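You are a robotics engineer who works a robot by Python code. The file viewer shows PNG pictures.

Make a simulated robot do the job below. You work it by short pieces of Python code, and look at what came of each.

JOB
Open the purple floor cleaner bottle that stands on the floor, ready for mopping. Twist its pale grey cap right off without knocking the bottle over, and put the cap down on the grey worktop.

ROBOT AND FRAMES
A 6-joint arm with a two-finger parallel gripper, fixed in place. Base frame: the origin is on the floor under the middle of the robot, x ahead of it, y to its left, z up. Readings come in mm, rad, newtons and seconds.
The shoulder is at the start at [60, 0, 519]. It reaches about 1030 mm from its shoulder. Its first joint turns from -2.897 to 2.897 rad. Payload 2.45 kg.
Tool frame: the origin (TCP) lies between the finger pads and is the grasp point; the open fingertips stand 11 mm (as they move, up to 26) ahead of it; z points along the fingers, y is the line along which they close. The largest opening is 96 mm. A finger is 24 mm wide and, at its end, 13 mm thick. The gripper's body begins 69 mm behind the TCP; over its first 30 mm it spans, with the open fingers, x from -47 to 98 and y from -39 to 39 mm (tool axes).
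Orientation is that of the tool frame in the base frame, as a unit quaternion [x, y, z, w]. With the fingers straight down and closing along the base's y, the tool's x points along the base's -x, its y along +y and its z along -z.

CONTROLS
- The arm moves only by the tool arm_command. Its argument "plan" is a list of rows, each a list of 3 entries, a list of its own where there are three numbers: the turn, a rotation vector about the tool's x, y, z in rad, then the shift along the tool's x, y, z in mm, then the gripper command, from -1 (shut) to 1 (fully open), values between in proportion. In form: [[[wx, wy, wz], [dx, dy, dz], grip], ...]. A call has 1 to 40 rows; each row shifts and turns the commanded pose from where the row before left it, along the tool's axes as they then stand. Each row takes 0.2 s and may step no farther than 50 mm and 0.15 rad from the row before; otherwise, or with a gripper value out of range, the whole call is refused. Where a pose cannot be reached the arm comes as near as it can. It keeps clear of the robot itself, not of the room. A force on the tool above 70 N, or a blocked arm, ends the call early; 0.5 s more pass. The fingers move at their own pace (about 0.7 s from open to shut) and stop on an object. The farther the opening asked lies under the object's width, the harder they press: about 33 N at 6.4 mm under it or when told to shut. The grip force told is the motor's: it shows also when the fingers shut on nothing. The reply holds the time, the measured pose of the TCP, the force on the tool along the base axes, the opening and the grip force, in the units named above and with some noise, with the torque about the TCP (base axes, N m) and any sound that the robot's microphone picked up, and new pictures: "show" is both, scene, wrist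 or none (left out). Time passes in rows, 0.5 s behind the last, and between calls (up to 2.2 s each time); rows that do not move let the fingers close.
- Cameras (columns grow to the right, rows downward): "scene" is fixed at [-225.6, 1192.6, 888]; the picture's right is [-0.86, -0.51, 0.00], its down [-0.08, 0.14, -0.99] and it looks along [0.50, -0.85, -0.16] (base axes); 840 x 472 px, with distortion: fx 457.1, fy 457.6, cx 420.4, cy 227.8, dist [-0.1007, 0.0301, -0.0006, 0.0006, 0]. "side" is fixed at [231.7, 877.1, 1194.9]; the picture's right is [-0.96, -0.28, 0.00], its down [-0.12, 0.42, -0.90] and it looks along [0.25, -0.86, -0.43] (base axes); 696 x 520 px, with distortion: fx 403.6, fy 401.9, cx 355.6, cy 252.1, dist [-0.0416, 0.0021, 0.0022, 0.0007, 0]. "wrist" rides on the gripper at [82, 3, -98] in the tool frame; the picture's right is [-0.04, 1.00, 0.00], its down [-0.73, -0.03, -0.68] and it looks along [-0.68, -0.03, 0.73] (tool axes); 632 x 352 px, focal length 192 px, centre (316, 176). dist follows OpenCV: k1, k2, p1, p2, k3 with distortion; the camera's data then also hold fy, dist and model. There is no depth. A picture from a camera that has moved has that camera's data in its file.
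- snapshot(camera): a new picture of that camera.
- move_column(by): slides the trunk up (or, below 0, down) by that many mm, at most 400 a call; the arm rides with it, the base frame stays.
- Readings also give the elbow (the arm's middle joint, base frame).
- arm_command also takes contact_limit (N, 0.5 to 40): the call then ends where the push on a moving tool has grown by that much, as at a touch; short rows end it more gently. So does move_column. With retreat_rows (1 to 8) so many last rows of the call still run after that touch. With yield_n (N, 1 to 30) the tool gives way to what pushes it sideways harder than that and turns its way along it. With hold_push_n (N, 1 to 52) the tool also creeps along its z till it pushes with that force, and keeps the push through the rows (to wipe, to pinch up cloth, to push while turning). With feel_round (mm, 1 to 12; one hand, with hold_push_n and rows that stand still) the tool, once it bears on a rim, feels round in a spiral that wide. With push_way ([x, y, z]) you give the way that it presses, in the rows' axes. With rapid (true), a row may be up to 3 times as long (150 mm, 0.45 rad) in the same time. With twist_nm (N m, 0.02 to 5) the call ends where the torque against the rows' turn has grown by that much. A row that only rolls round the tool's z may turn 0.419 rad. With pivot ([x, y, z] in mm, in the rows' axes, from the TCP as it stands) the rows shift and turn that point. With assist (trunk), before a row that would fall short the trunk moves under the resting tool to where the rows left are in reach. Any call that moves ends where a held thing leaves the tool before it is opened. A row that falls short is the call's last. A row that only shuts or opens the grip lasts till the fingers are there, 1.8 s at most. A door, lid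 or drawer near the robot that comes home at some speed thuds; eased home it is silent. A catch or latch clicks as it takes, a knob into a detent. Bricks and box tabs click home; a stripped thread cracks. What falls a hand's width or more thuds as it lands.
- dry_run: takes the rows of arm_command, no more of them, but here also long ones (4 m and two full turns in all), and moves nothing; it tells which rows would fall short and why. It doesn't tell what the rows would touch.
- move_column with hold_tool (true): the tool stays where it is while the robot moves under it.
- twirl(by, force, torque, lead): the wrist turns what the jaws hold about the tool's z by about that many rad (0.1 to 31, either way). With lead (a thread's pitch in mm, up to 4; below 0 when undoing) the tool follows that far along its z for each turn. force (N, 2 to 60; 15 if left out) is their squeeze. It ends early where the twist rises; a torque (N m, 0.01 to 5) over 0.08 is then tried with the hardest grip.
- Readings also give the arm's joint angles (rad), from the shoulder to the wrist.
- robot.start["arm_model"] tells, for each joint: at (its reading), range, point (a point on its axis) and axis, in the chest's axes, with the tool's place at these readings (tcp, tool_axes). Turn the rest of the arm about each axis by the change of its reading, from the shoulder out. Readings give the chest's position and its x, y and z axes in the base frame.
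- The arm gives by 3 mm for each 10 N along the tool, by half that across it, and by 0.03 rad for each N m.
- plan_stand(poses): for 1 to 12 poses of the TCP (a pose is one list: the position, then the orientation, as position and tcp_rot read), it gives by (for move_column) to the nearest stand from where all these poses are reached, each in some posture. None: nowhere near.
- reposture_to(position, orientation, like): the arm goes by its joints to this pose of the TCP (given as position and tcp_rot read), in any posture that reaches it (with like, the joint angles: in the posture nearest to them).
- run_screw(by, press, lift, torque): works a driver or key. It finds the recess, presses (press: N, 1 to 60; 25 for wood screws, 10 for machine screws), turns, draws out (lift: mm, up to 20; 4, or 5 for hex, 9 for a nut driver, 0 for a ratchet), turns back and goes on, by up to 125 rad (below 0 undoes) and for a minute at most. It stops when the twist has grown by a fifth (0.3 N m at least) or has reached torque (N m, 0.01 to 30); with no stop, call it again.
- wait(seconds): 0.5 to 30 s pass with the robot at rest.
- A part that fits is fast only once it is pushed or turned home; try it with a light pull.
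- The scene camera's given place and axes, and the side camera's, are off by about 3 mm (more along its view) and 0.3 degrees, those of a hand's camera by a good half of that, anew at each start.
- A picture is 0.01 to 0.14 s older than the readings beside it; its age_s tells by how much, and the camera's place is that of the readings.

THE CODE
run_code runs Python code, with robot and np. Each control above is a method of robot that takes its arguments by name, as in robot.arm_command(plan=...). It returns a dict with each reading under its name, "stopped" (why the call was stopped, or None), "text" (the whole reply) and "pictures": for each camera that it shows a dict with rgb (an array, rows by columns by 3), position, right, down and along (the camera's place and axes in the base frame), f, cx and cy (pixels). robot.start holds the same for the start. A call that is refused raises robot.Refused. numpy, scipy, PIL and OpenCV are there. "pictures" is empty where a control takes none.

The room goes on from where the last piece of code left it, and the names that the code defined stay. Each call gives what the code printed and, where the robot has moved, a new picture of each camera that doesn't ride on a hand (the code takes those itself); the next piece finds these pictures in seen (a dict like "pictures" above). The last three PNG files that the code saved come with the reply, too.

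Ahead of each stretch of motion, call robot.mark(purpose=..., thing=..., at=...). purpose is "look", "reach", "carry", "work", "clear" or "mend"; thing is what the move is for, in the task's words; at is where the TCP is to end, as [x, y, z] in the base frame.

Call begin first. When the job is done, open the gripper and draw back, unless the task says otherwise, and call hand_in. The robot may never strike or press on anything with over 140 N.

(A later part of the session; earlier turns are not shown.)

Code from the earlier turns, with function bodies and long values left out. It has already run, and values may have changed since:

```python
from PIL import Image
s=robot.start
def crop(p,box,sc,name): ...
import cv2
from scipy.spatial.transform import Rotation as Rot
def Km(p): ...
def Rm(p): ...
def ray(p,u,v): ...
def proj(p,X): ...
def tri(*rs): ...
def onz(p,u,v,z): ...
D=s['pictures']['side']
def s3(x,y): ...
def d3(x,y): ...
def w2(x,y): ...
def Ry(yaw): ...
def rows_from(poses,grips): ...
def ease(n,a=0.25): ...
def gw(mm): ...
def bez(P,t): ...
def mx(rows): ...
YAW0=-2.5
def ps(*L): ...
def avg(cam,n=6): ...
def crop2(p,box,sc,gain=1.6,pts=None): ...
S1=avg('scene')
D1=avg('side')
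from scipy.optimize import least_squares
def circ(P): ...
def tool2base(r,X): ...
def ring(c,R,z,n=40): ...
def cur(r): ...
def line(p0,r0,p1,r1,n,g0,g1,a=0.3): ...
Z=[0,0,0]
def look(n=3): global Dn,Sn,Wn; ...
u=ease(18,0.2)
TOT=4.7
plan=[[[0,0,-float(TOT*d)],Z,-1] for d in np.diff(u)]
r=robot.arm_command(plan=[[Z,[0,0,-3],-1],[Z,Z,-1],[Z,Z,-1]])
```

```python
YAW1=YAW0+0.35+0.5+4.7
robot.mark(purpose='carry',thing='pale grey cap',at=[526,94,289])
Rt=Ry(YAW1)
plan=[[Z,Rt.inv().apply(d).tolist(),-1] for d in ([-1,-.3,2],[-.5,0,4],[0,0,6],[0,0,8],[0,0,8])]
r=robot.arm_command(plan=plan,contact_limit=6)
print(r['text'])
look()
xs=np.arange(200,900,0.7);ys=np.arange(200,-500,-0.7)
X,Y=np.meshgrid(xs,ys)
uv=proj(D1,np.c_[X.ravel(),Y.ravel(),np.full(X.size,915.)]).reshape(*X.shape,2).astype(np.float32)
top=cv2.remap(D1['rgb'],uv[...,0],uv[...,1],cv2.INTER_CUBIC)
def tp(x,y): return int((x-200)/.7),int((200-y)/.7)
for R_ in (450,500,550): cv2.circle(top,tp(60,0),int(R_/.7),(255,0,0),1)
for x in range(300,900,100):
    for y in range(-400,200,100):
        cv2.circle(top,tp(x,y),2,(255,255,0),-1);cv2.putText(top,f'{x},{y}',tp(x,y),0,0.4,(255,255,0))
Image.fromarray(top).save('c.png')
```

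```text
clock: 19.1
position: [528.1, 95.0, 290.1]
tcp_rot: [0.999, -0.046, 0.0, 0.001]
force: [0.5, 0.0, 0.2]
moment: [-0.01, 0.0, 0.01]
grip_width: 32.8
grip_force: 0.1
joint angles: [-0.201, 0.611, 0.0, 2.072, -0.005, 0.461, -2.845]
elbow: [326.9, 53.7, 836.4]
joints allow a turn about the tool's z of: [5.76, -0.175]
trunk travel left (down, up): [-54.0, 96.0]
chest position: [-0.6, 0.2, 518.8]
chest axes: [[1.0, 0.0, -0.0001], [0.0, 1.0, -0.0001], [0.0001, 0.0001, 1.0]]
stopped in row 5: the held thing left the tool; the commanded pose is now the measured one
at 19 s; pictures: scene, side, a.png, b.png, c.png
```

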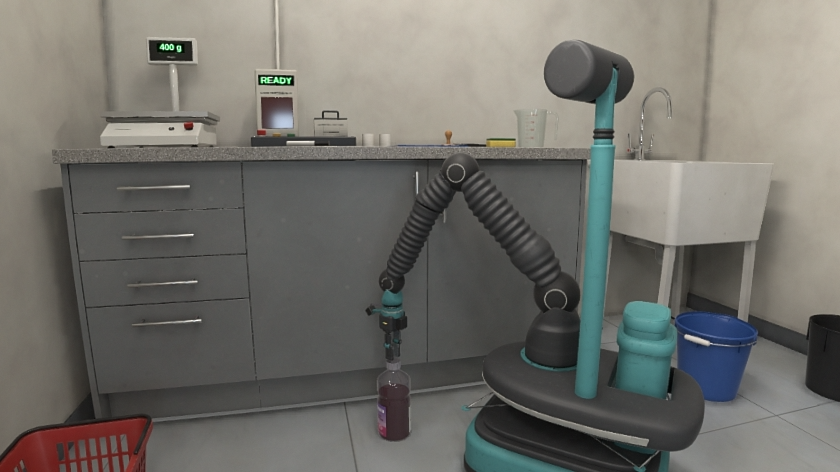

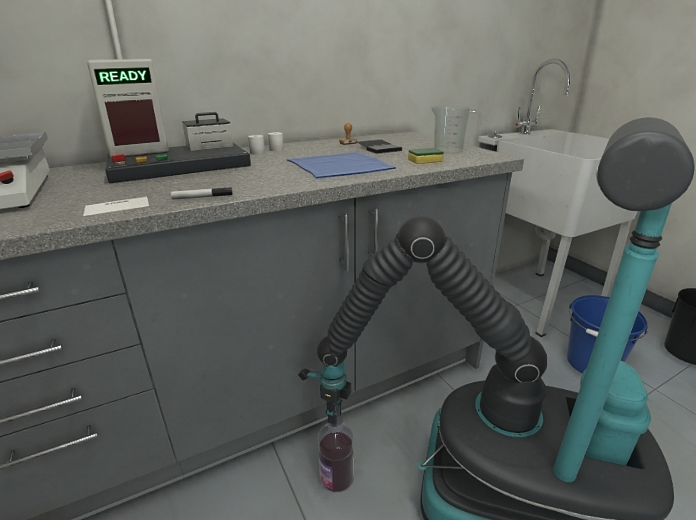

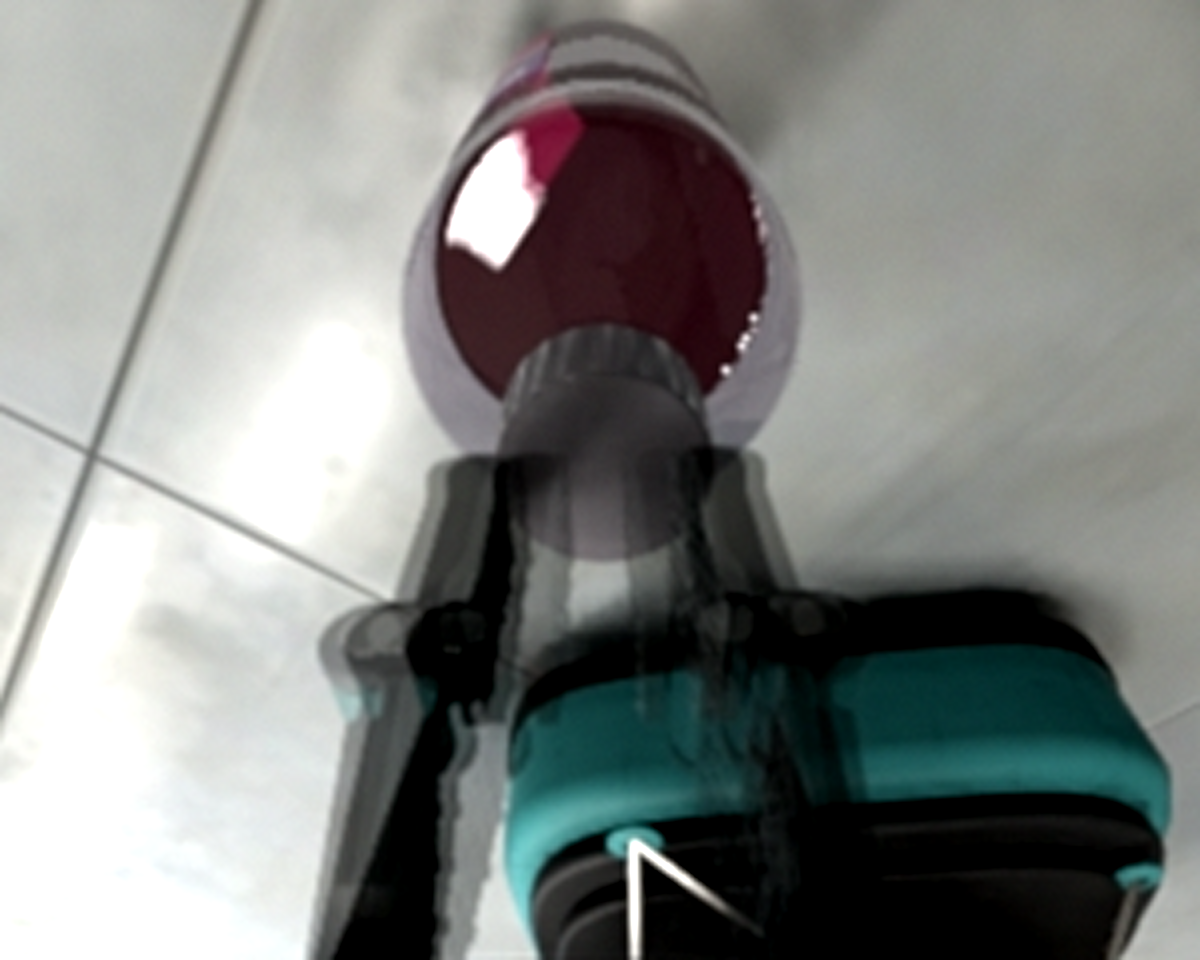

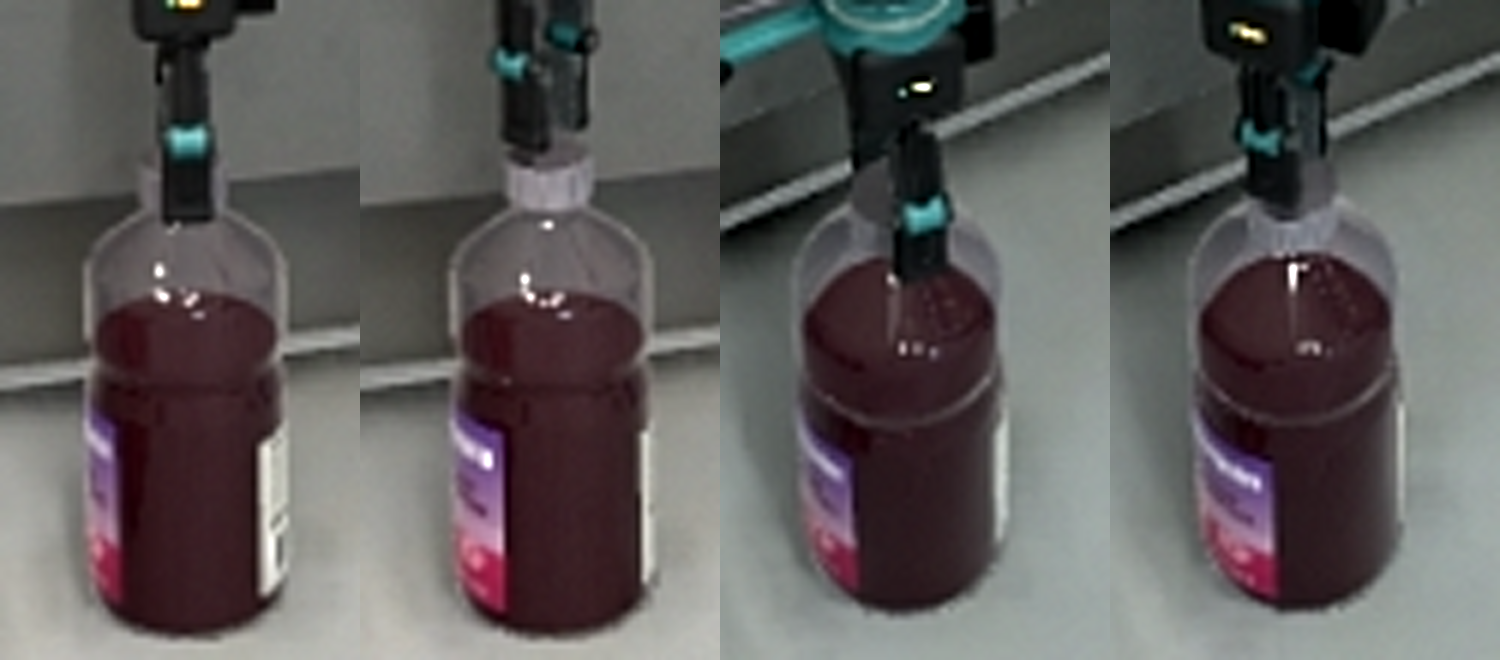

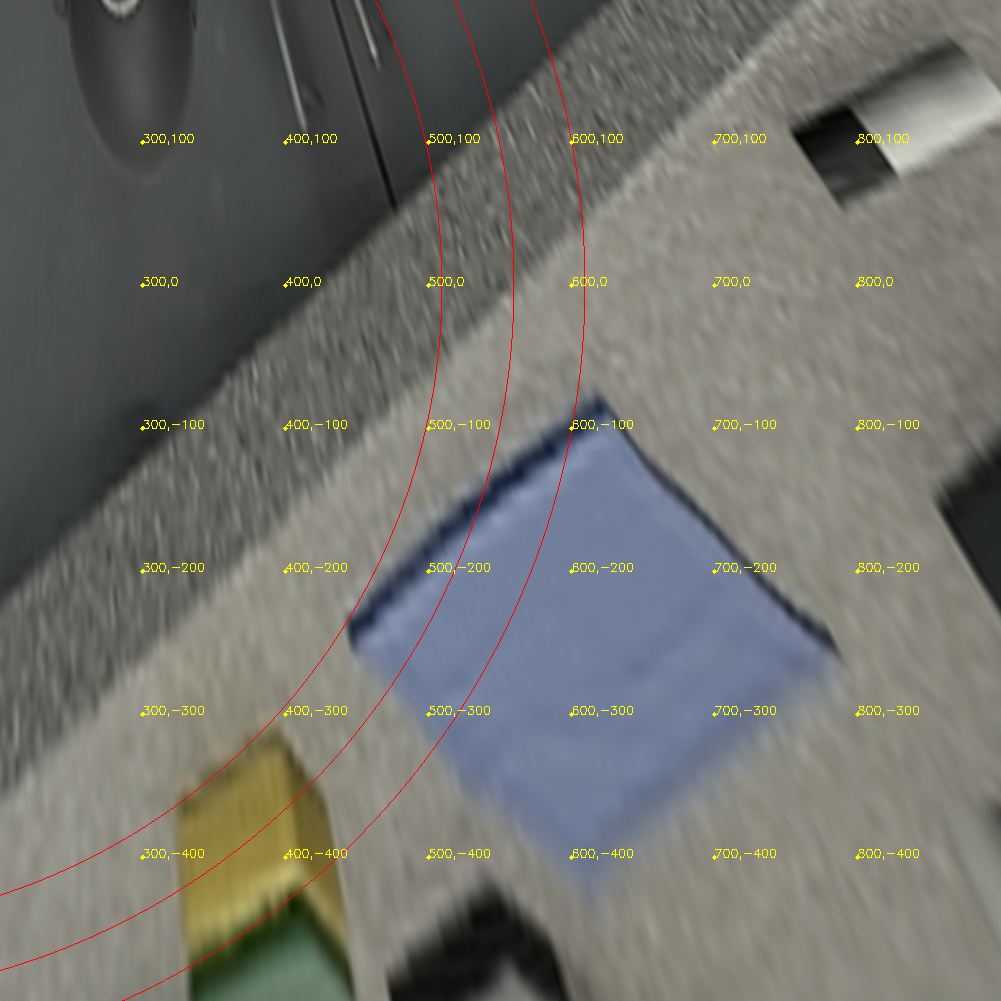

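```python
W3=avg('wrist');S3=avg('scene');D3=avg('side')
print(robot.snapshot(camera='wrist')['text'])
c3=[526,93.5]
pts=np.vstack([ring(c3,22,252),ring(c3,22,231)])
Image.fromarray(crop2(W3,(256,80,376,190),8,2.5,pts)).save('a.png')
Image.fromarray(np.hstack([crop2(S1,(372,340,412,390),16,2.2),crop2(S3,(372,340,412,390),16,2.2)])).save('b.png')
Image.fromarray(np.hstack([crop2(D,(315,400,355,450),16,2.2),crop2(D3,(315,400,355,450),16,2.2)])).save('c.png')
```

```text
taken
at 19 s; pictures: a.png, b.png, c.png
```

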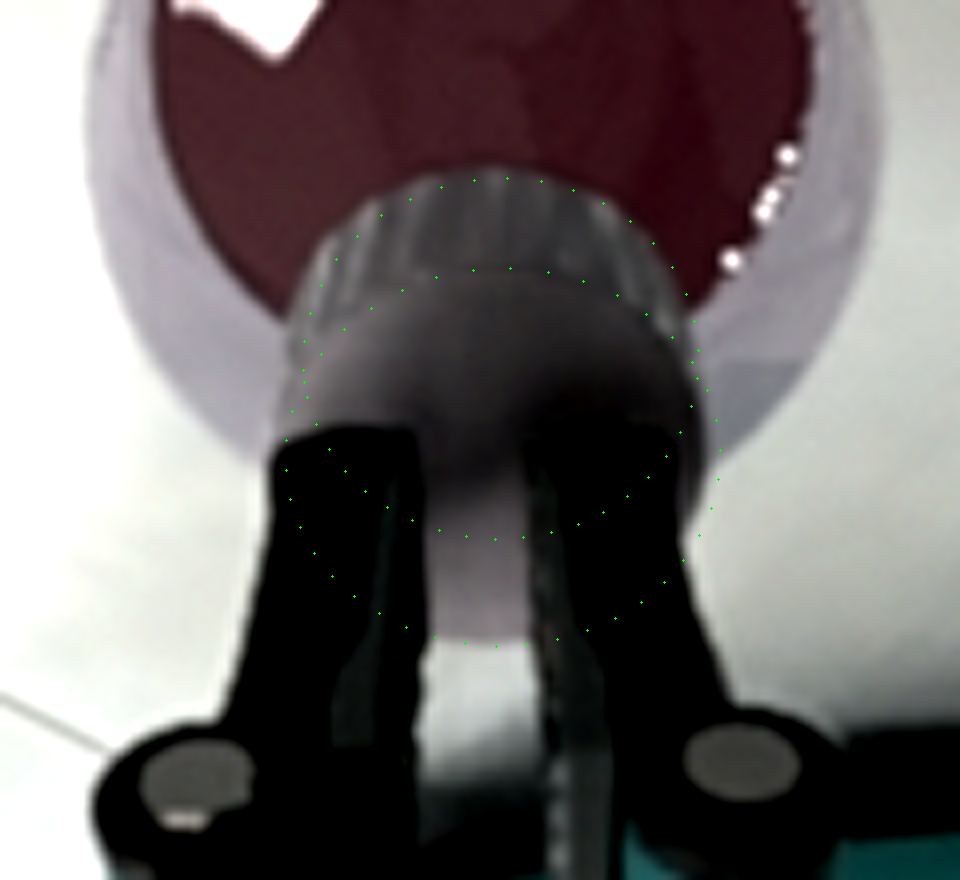

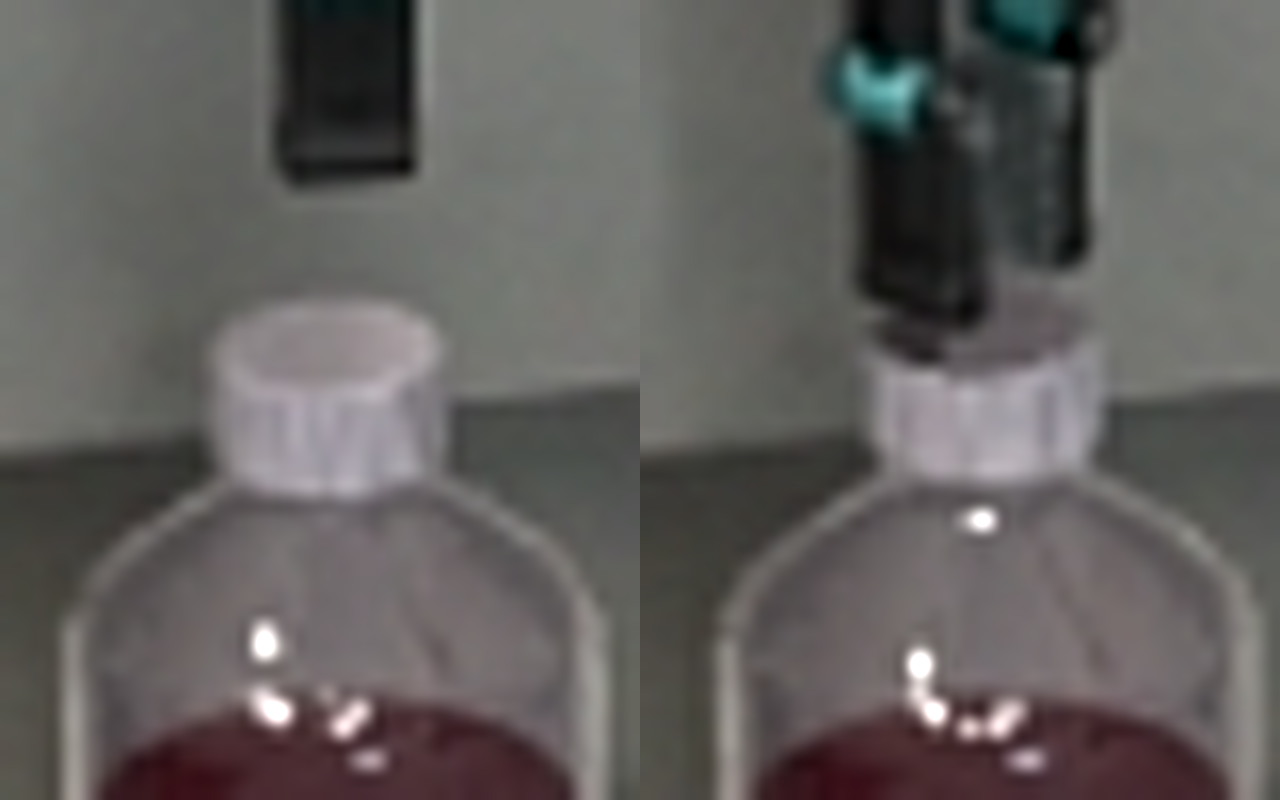

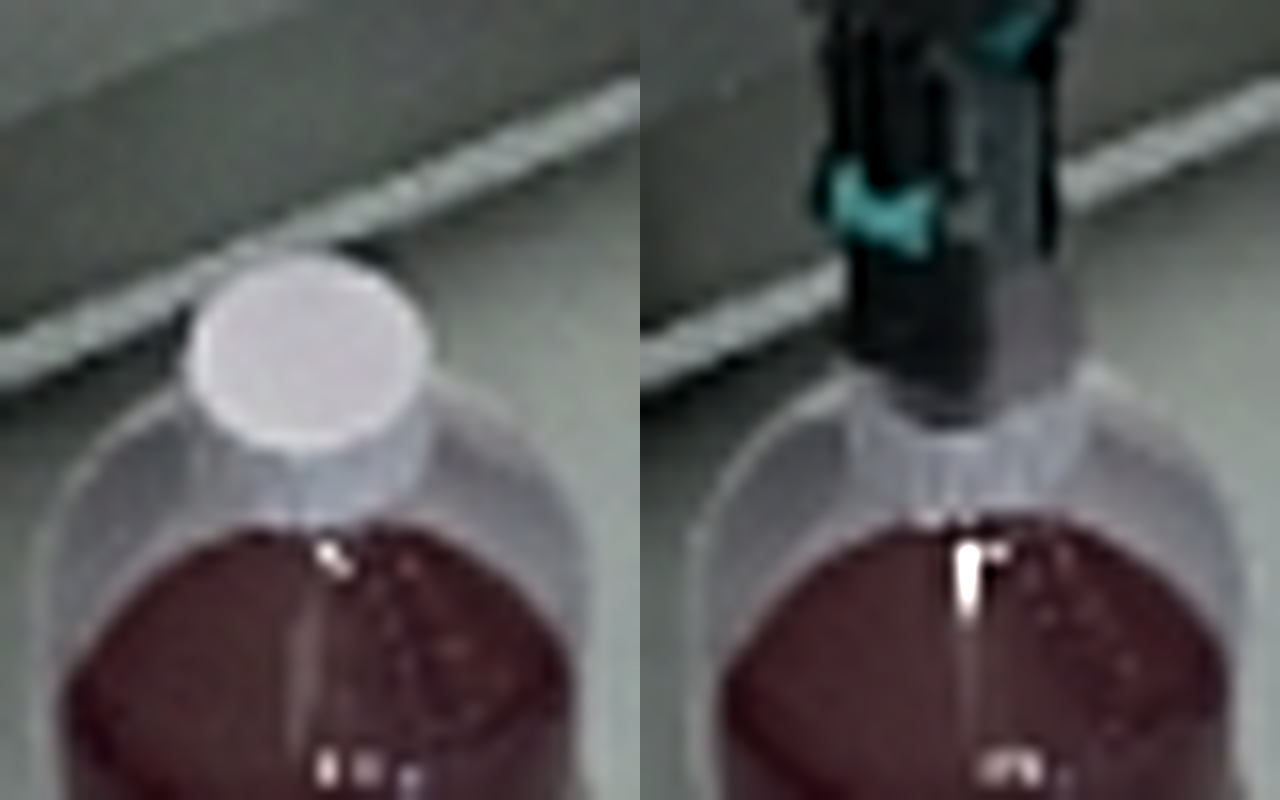

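```python
C2=np.array([526.4,94.3,256.5]); YAW2=YAW1-0.7
robot.mark(purpose='mend',thing='pale grey cap',at=C2.tolist())
p0,r0=cur(r)
plan=[[Z,Z,gw(60)]]+line(p0,r0,C2,Ry(YAW2),7,gw(60),gw(60))
print(mx(plan))
r=robot.arm_command(plan=plan)
print(r['text'])
look()
```

```text
(np.float64(0.1426305959463116), np.float64(6.861050284030864))
clock: 22.1
position: [526.4, 92.9, 254.9]
tcp_rot: [0.922, -0.386, -0.003, 0.002]
force: [0.2, -0.2, 0.3]
moment: [0.0, 0.04, 0.0]
grip_width: 60.2
grip_force: 0.0
joint angles: [-0.199, 0.684, 0.0, 2.068, 0.002, 0.396, -2.152]
elbow: [345.9, 57.1, 815.1]
joints allow a turn about the tool's z of: [5.061, -0.873]
trunk travel left (down, up): [-54.0, 96.0]
chest position: [-0.7, 0.2, 518.8]
chest axes: [[1.0, 0.0, -0.0001], [0.0, 1.0, -0.0001], [0.0001, 0.0001, 1.0]]
at 22 s; pictures: scene, side, a.png, b.png
```

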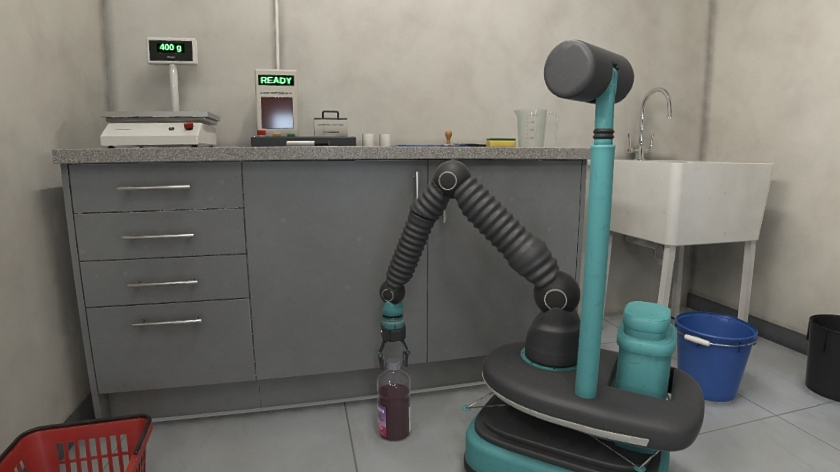

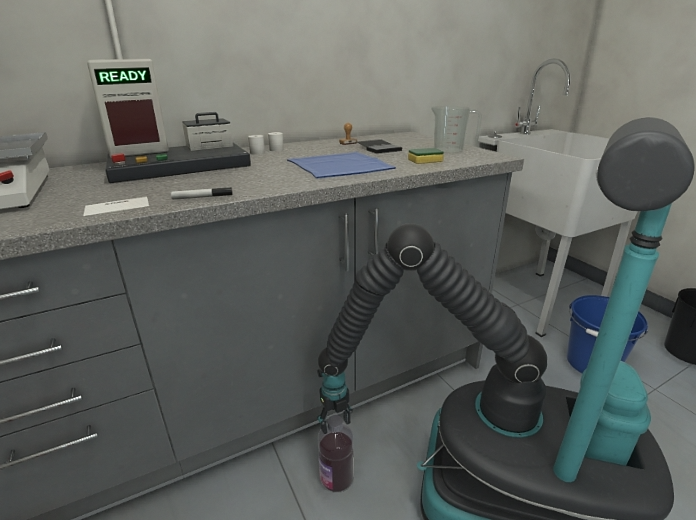

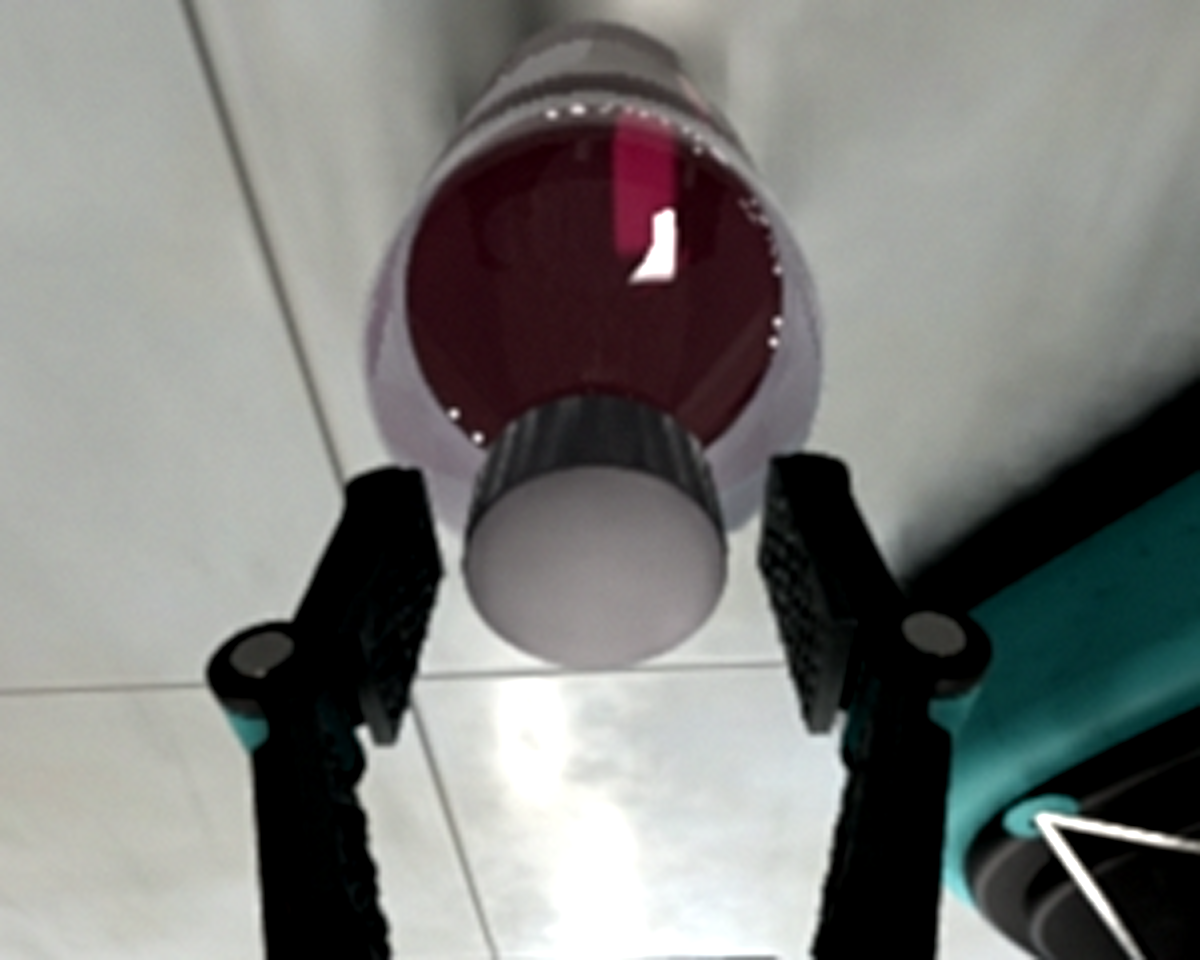

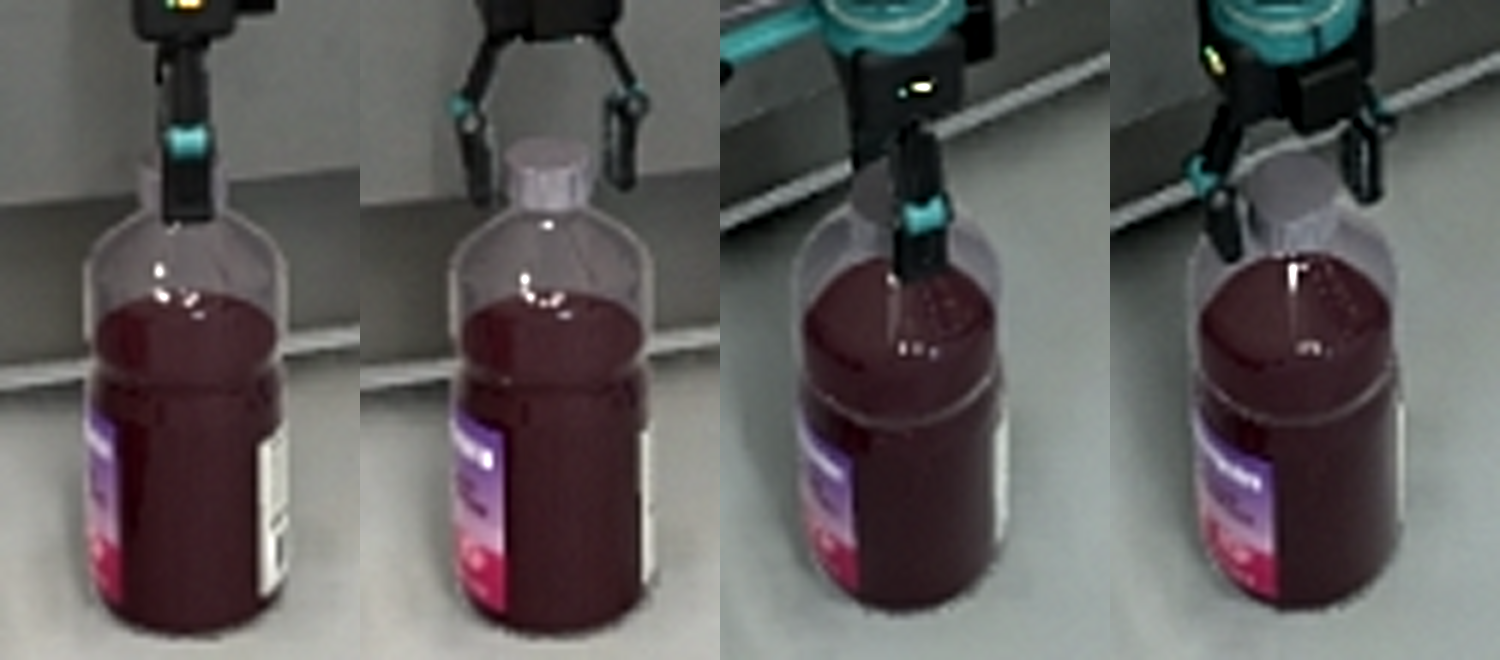

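```python
r=robot.arm_command(plan=[[Z,Z,-1]])
print(r['position'],r['force'],r['grip_width'],r['grip_force'])
r=robot.arm_command(plan=[[Z,[0,0,-3],-1],[Z,[0,0,-4],-1],[Z,[0,0,-3],-1],[Z,Z,-1],[Z,Z,-1]])
print(r['text'])
look()
```

```text
[526.5, 93.1, 254.9] [-0.8, 0.5, 0.2] 44.1 32.9
clock: 24.7
position: [526.6, 93.8, 264.6]
tcp_rot: [0.923, -0.386, 0.0, -0.002]
force: [0.0, -0.1, 0.4]
mean force: [-0.16, 0.34, 0.03]
moment: [-0.02, 0.02, 0.03]
grip_width: 44.1
grip_force: 32.7
joint angles: [-0.199, 0.661, 0.0, 2.073, 0.007, 0.408, -2.157]
elbow: [340.7, 56.9, 822.2]
joints allow a turn about the tool's z of: [5.061, -0.873]
trunk travel left (down, up): [-54.0, 96.0]
chest position: [-0.6, 0.2, 518.8]
chest axes: [[1.0, 0.0, -0.0001], [0.0, 1.0, -0.0001], [0.0001, 0.0001, 1.0]]
at 25 s; pictures: scene, side, a.png, b.png
```

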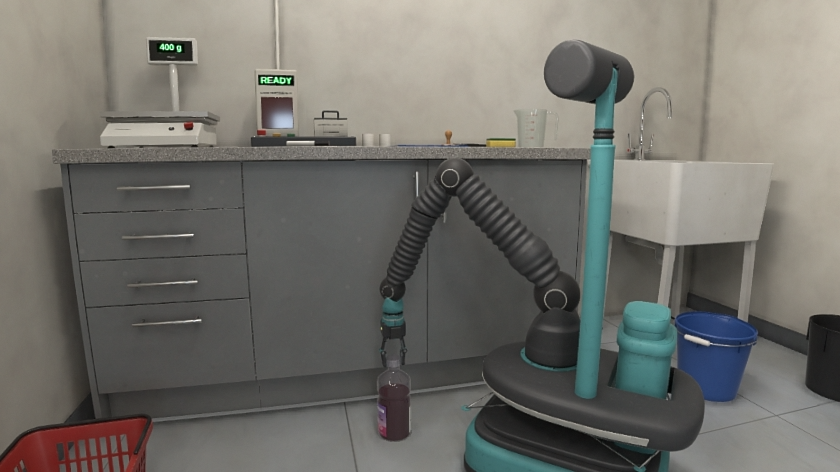

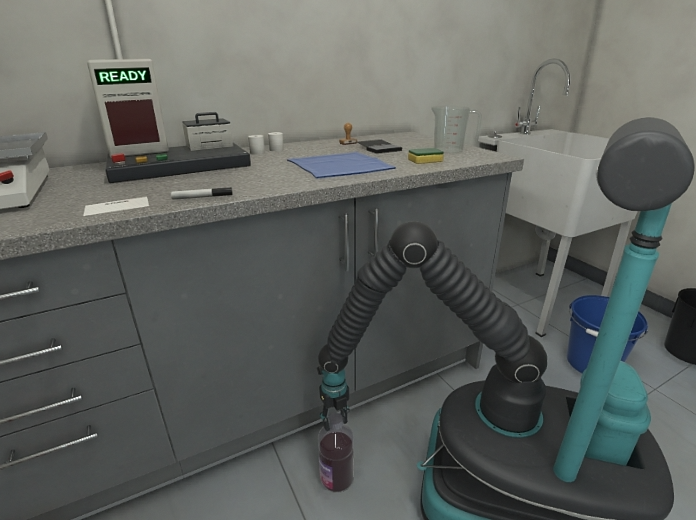

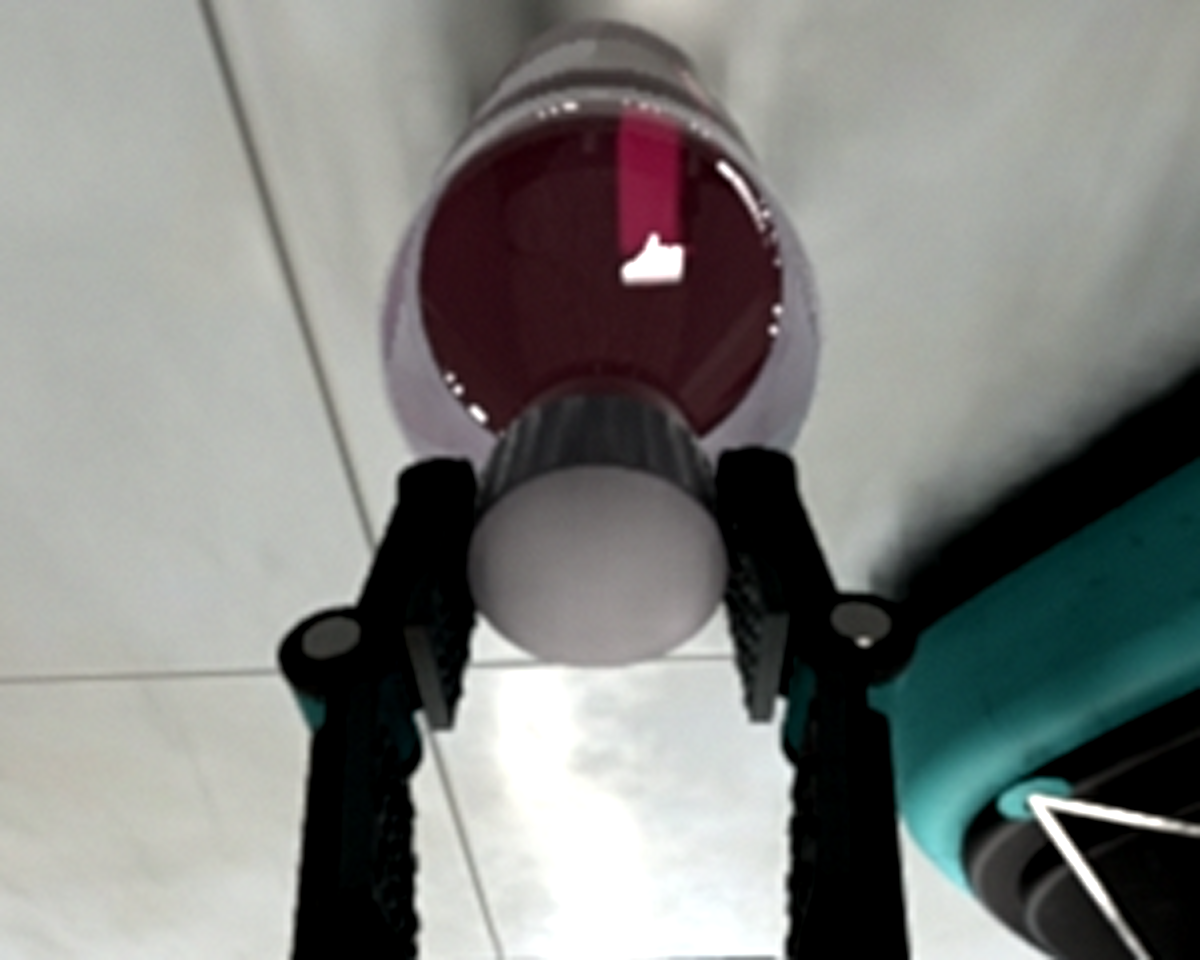

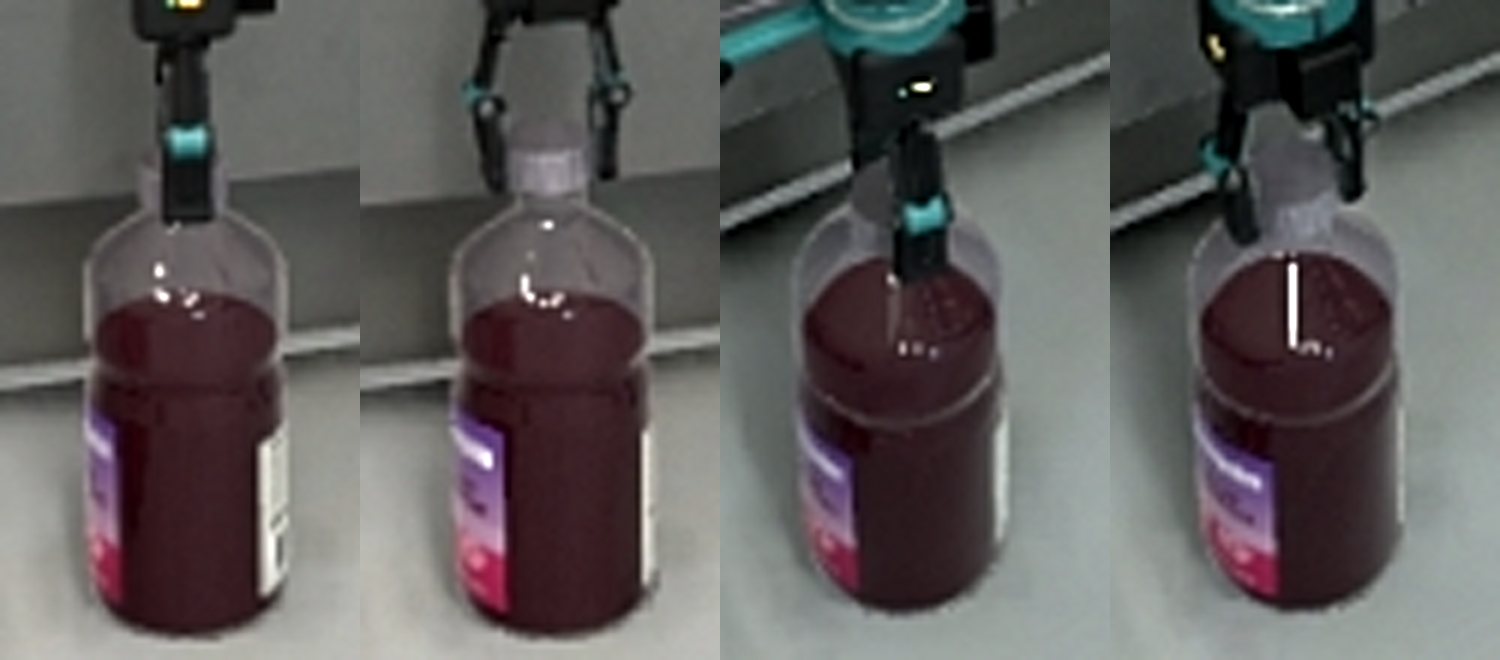

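```python
YP=-np.pi/4
for p in [(390,-255,940),(390,-255,985),(330,-190,990),(585,-45,940),(585,-45,965)]: print(p,ps((p,Ry(YP))))
robot.mark(purpose='carry',thing='pale grey cap',at=[526.5,94,290])
r=robot.move_column(by=25)
print(r['text'])
look()
```

```text
(390, -255, 940) by: None
(390, -255, 985) by: None
(330, -190, 990) by: None
(585, -45, 940) by: None
(585, -45, 965) by: None
clock: 25.7
position: [527.0, 94.5, 290.3]
tcp_rot: [0.923, -0.386, 0.0, -0.002]
force: [-0.4, 0.4, -0.1]
moment: [0.02, -0.01, 0.0]
grip_width: 44.1
grip_force: 32.9
joint angles: [-0.199, 0.661, 0.0, 2.072, 0.005, 0.408, -2.155]
elbow: [339.9, 57.3, 849.0]
trunk travel left (down, up): [-79.0, 71.0]
chest position: [0.5, -0.8, 544.3]
chest axes: [[1.0, 0.0, -0.0001], [0.0, 1.0, -0.0001], [0.0001, 0.0001, 1.0]]
at 26 s; pictures: scene, side, a.png, b.png
```

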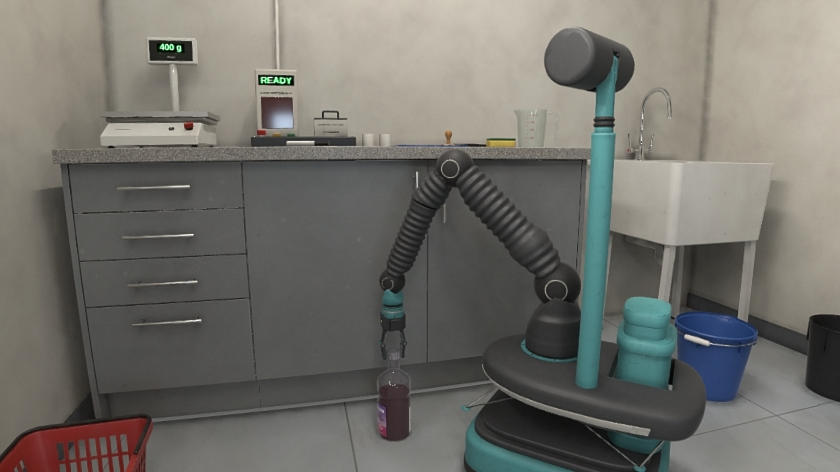

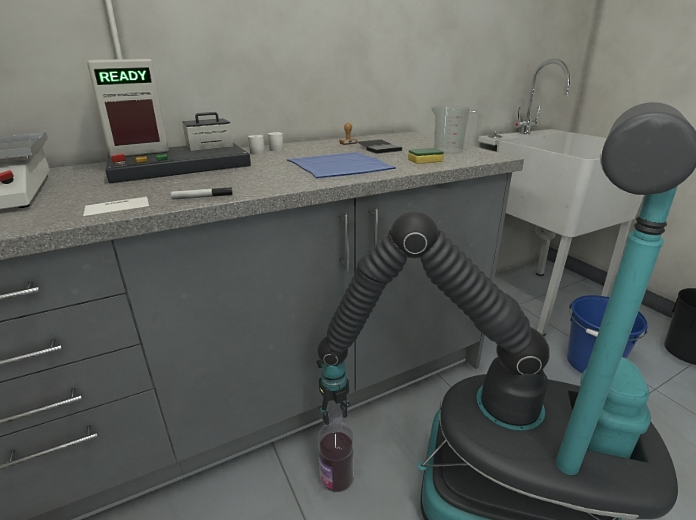

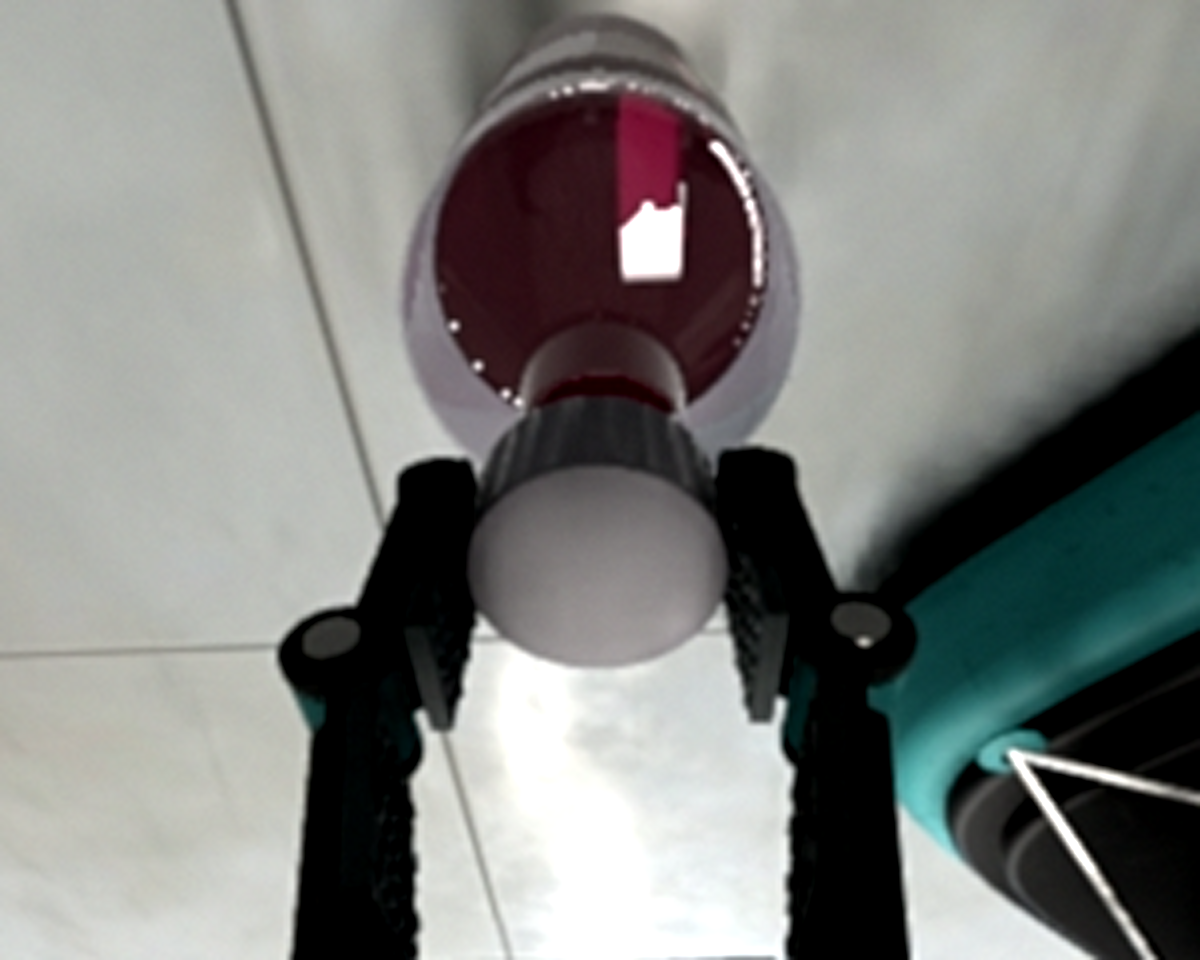

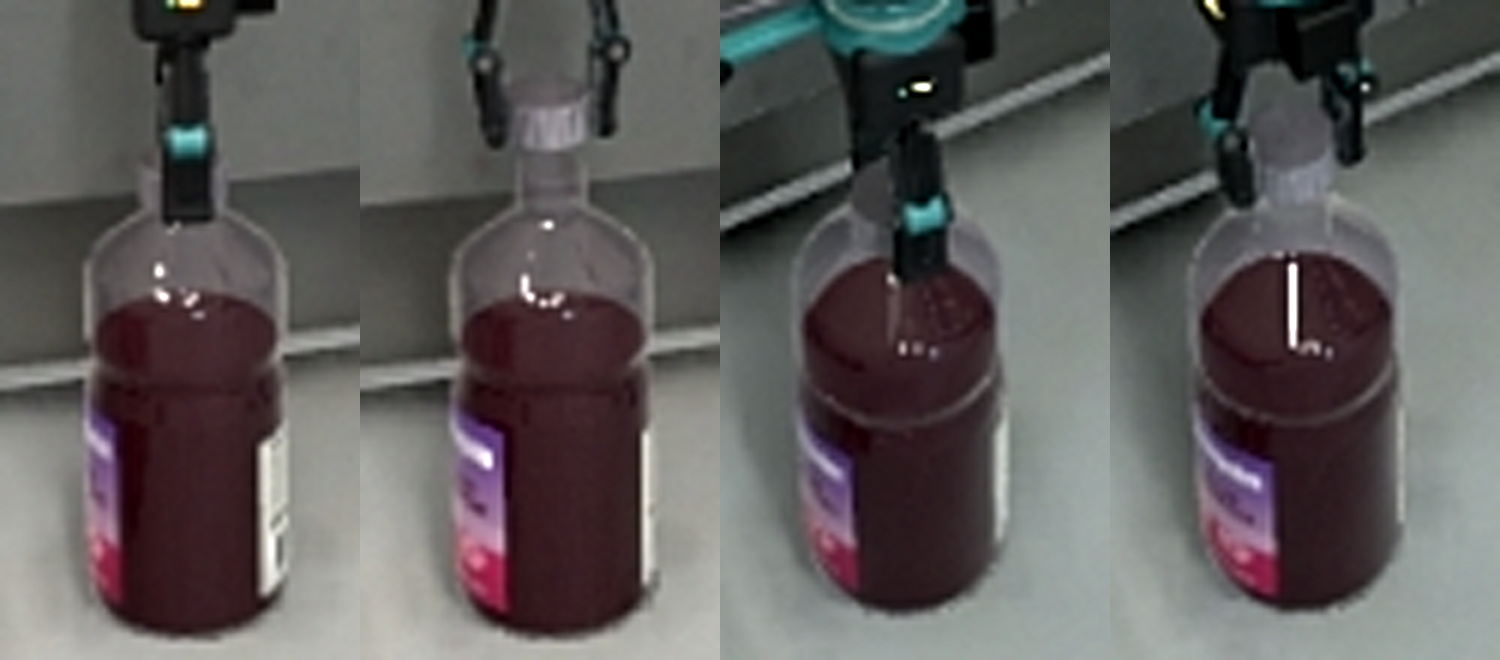

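```python
Whold=Wn
am=s['arm_model']; q0=np.array(am['at']); rng=np.array(am['range']); J=[0,1,3,4,5,6]
def fk(q,ch=614.8):
    Rr=np.eye(3);t=np.zeros(3);pts={}
    for j in J:
        ax=np.array(am['axis'][j]);pt=np.array(am['point'][j]); pts[j]=Rr@pt+t+[0,0,ch]
        Rj=Rot.from_rotvec(ax/np.linalg.norm(ax)*(q[j]-q0[j])).as_matrix()
        t=t+Rr@(pt-Rj@pt);Rr=Rr@Rj
    return Rr@np.array(am['tcp'])+t+[0,0,ch],Rot.from_matrix(Rr@np.array(am['tool_axes']).T),pts
def ik(p,R,ch=614.8,qi=None):
    qi=q0 if qi is None else np.array(qi)
    def f(x):
        q=np.zeros(7);q[J]=x;a,b,_=fk(q,ch);return np.r_[a-p,300*(b*R.inv()).as_rotvec()]
    o=least_squares(f,qi[J]);q=np.zeros(7);q[J]=o.x;return q.round(3),round(float(np.linalg.norm(o.fun)),1)
print(fk(r['joint angles'],544.3)[0])
for p in [(390,-255,940),(390,-255,965),(390,-255,985),(330,-190,965),(585,-45,940),(585,-45,965)]: print(p,ik(np.array(p),Ry(YP)))
for z in (860,880,900,920,930): print(z,ps(((390,-255,z),Ry(YP))),ik(np.array((390,-255,z)),Ry(YP),544.3))
def tiltR(t,yaw=YP,az=-0.66): return Rot.from_rotvec(-t*np.array([-np.sin(az),np.cos(az),0]))*Ry(yaw)
for t in (0.1,0.2,0.3): print(t,tiltR(t).apply([0,0,1]),ps(((390,-255,940),tiltR(t))),ps(((390,-255,975),tiltR(t))))
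```

```text
[526.97967813  94.54327766 290.12278724]
(390, -255, 940) (array([ 0.657,  0.034,  0.   ,  1.29 , -0.   ,  1.817,  0.128]), 0.0)
(390, -255, 965) (array([ 0.657,  0.061,  0.   ,  1.19 , -0.   ,  1.891,  0.128]), 0.0)
(390, -255, 985) (array([ 0.657,  0.087,  0.   ,  1.101, -0.   ,  1.954,  0.128]), 0.0)
(330, -190, 965) (array([ 0.613, -0.153,  0.   ,  1.416, -0.   ,  1.879,  0.173]), 0.0)
(585, -45, 940) (array([ 0.085,  0.35 ,  0.   ,  0.87 , -0.   ,  1.922,  0.7  ]), 0.0)
(585, -45, 965) (array([ 0.085,  0.402,  0.   ,  0.715, -0.   ,  2.025,  0.7  ]), 0.0)
860 by: 0.0 (array([ 0.657,  0.026,  0.   ,  1.326, -0.   ,  1.79 ,  0.128]), 0.0)
880 by: 0.0 (array([ 0.657,  0.045,  0.   ,  1.249, -0.   ,  1.848,  0.128]), 0.0)
900 by: 0.0 (array([ 0.657,  0.067,  0.   ,  1.166, -0.   ,  1.908,  0.128]), 0.0)
920 by: 0.0 (array([ 0.657,  0.095,  0.   ,  1.075, -0.   ,  1.972,  0.128]), 0.0)
930 by: 0.0 (array([ 0.657,  0.111,  0.   ,  1.025, -0.   ,  2.006,  0.128]), 0.0)
0.1 [ 0.07886762 -0.06120955 -0.99500417] by: 0.0 by: None
0.2 [ 0.15694723 -0.12180751 -0.98006658] by: 0.0 by: 0.0
0.3 [ 0.23345867 -0.18118842 -0.95533649] by: 0.0 by: 0.0
at 26 s; pictures: scene, side
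```

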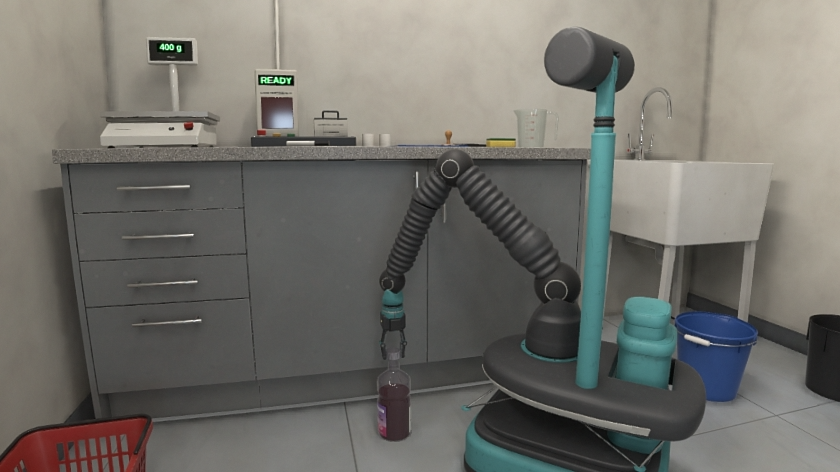

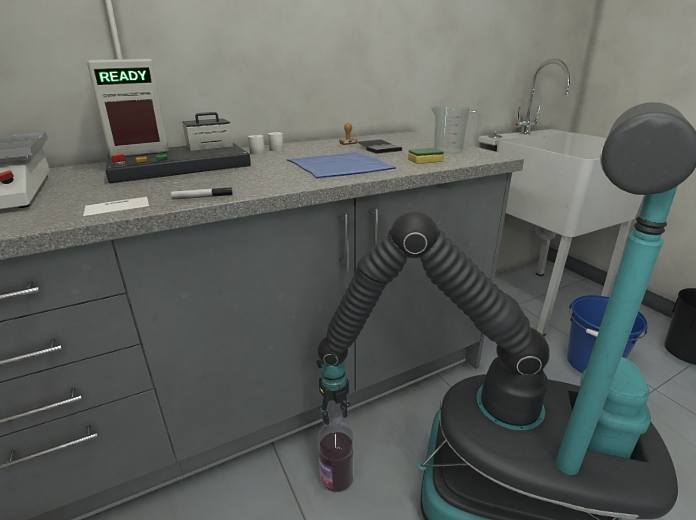

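```python
robot.mark(purpose='carry',thing='pale grey cap',at=[390,-255,942])
r=robot.move_column(by=70)
print(r['text'])
S4=avg('scene');D4=avg('side')
def edge(z,k): return [[x,x-k,z] for x in np.linspace(250,750,60)]
pts=np.vstack([edge(915,562),edge(875,562),ring((390,-255),22,915,20)])
Image.fromarray(crop2(S1,(400,120,560,175),8,1.5,pts)).save('a.png')
Image.fromarray(crop2(D1,(300,130,480,215),7,1.5,pts)).save('b.png')
```

```text
clock: 27.1
position: [526.4, 94.6, 359.4]
tcp_rot: [0.923, -0.386, 0.0, -0.002]
force: [0.4, -0.3, -0.3]
moment: [-0.03, 0.0, 0.0]
grip_width: 44.1
grip_force: 32.7
joint angles: [-0.199, 0.661, 0.0, 2.073, 0.005, 0.407, -2.155]
elbow: [341.2, 56.8, 918.6]
trunk travel left (down, up): [-149.0, 1.0]
chest position: [0.1, 2.0, 614.6]
chest axes: [[1.0, 0.0, -0.0001], [0.0, 1.0, -0.0001], [0.0001, 0.0001, 1.0]]
at 27 s; pictures: scene, side, a.png, b.png
```

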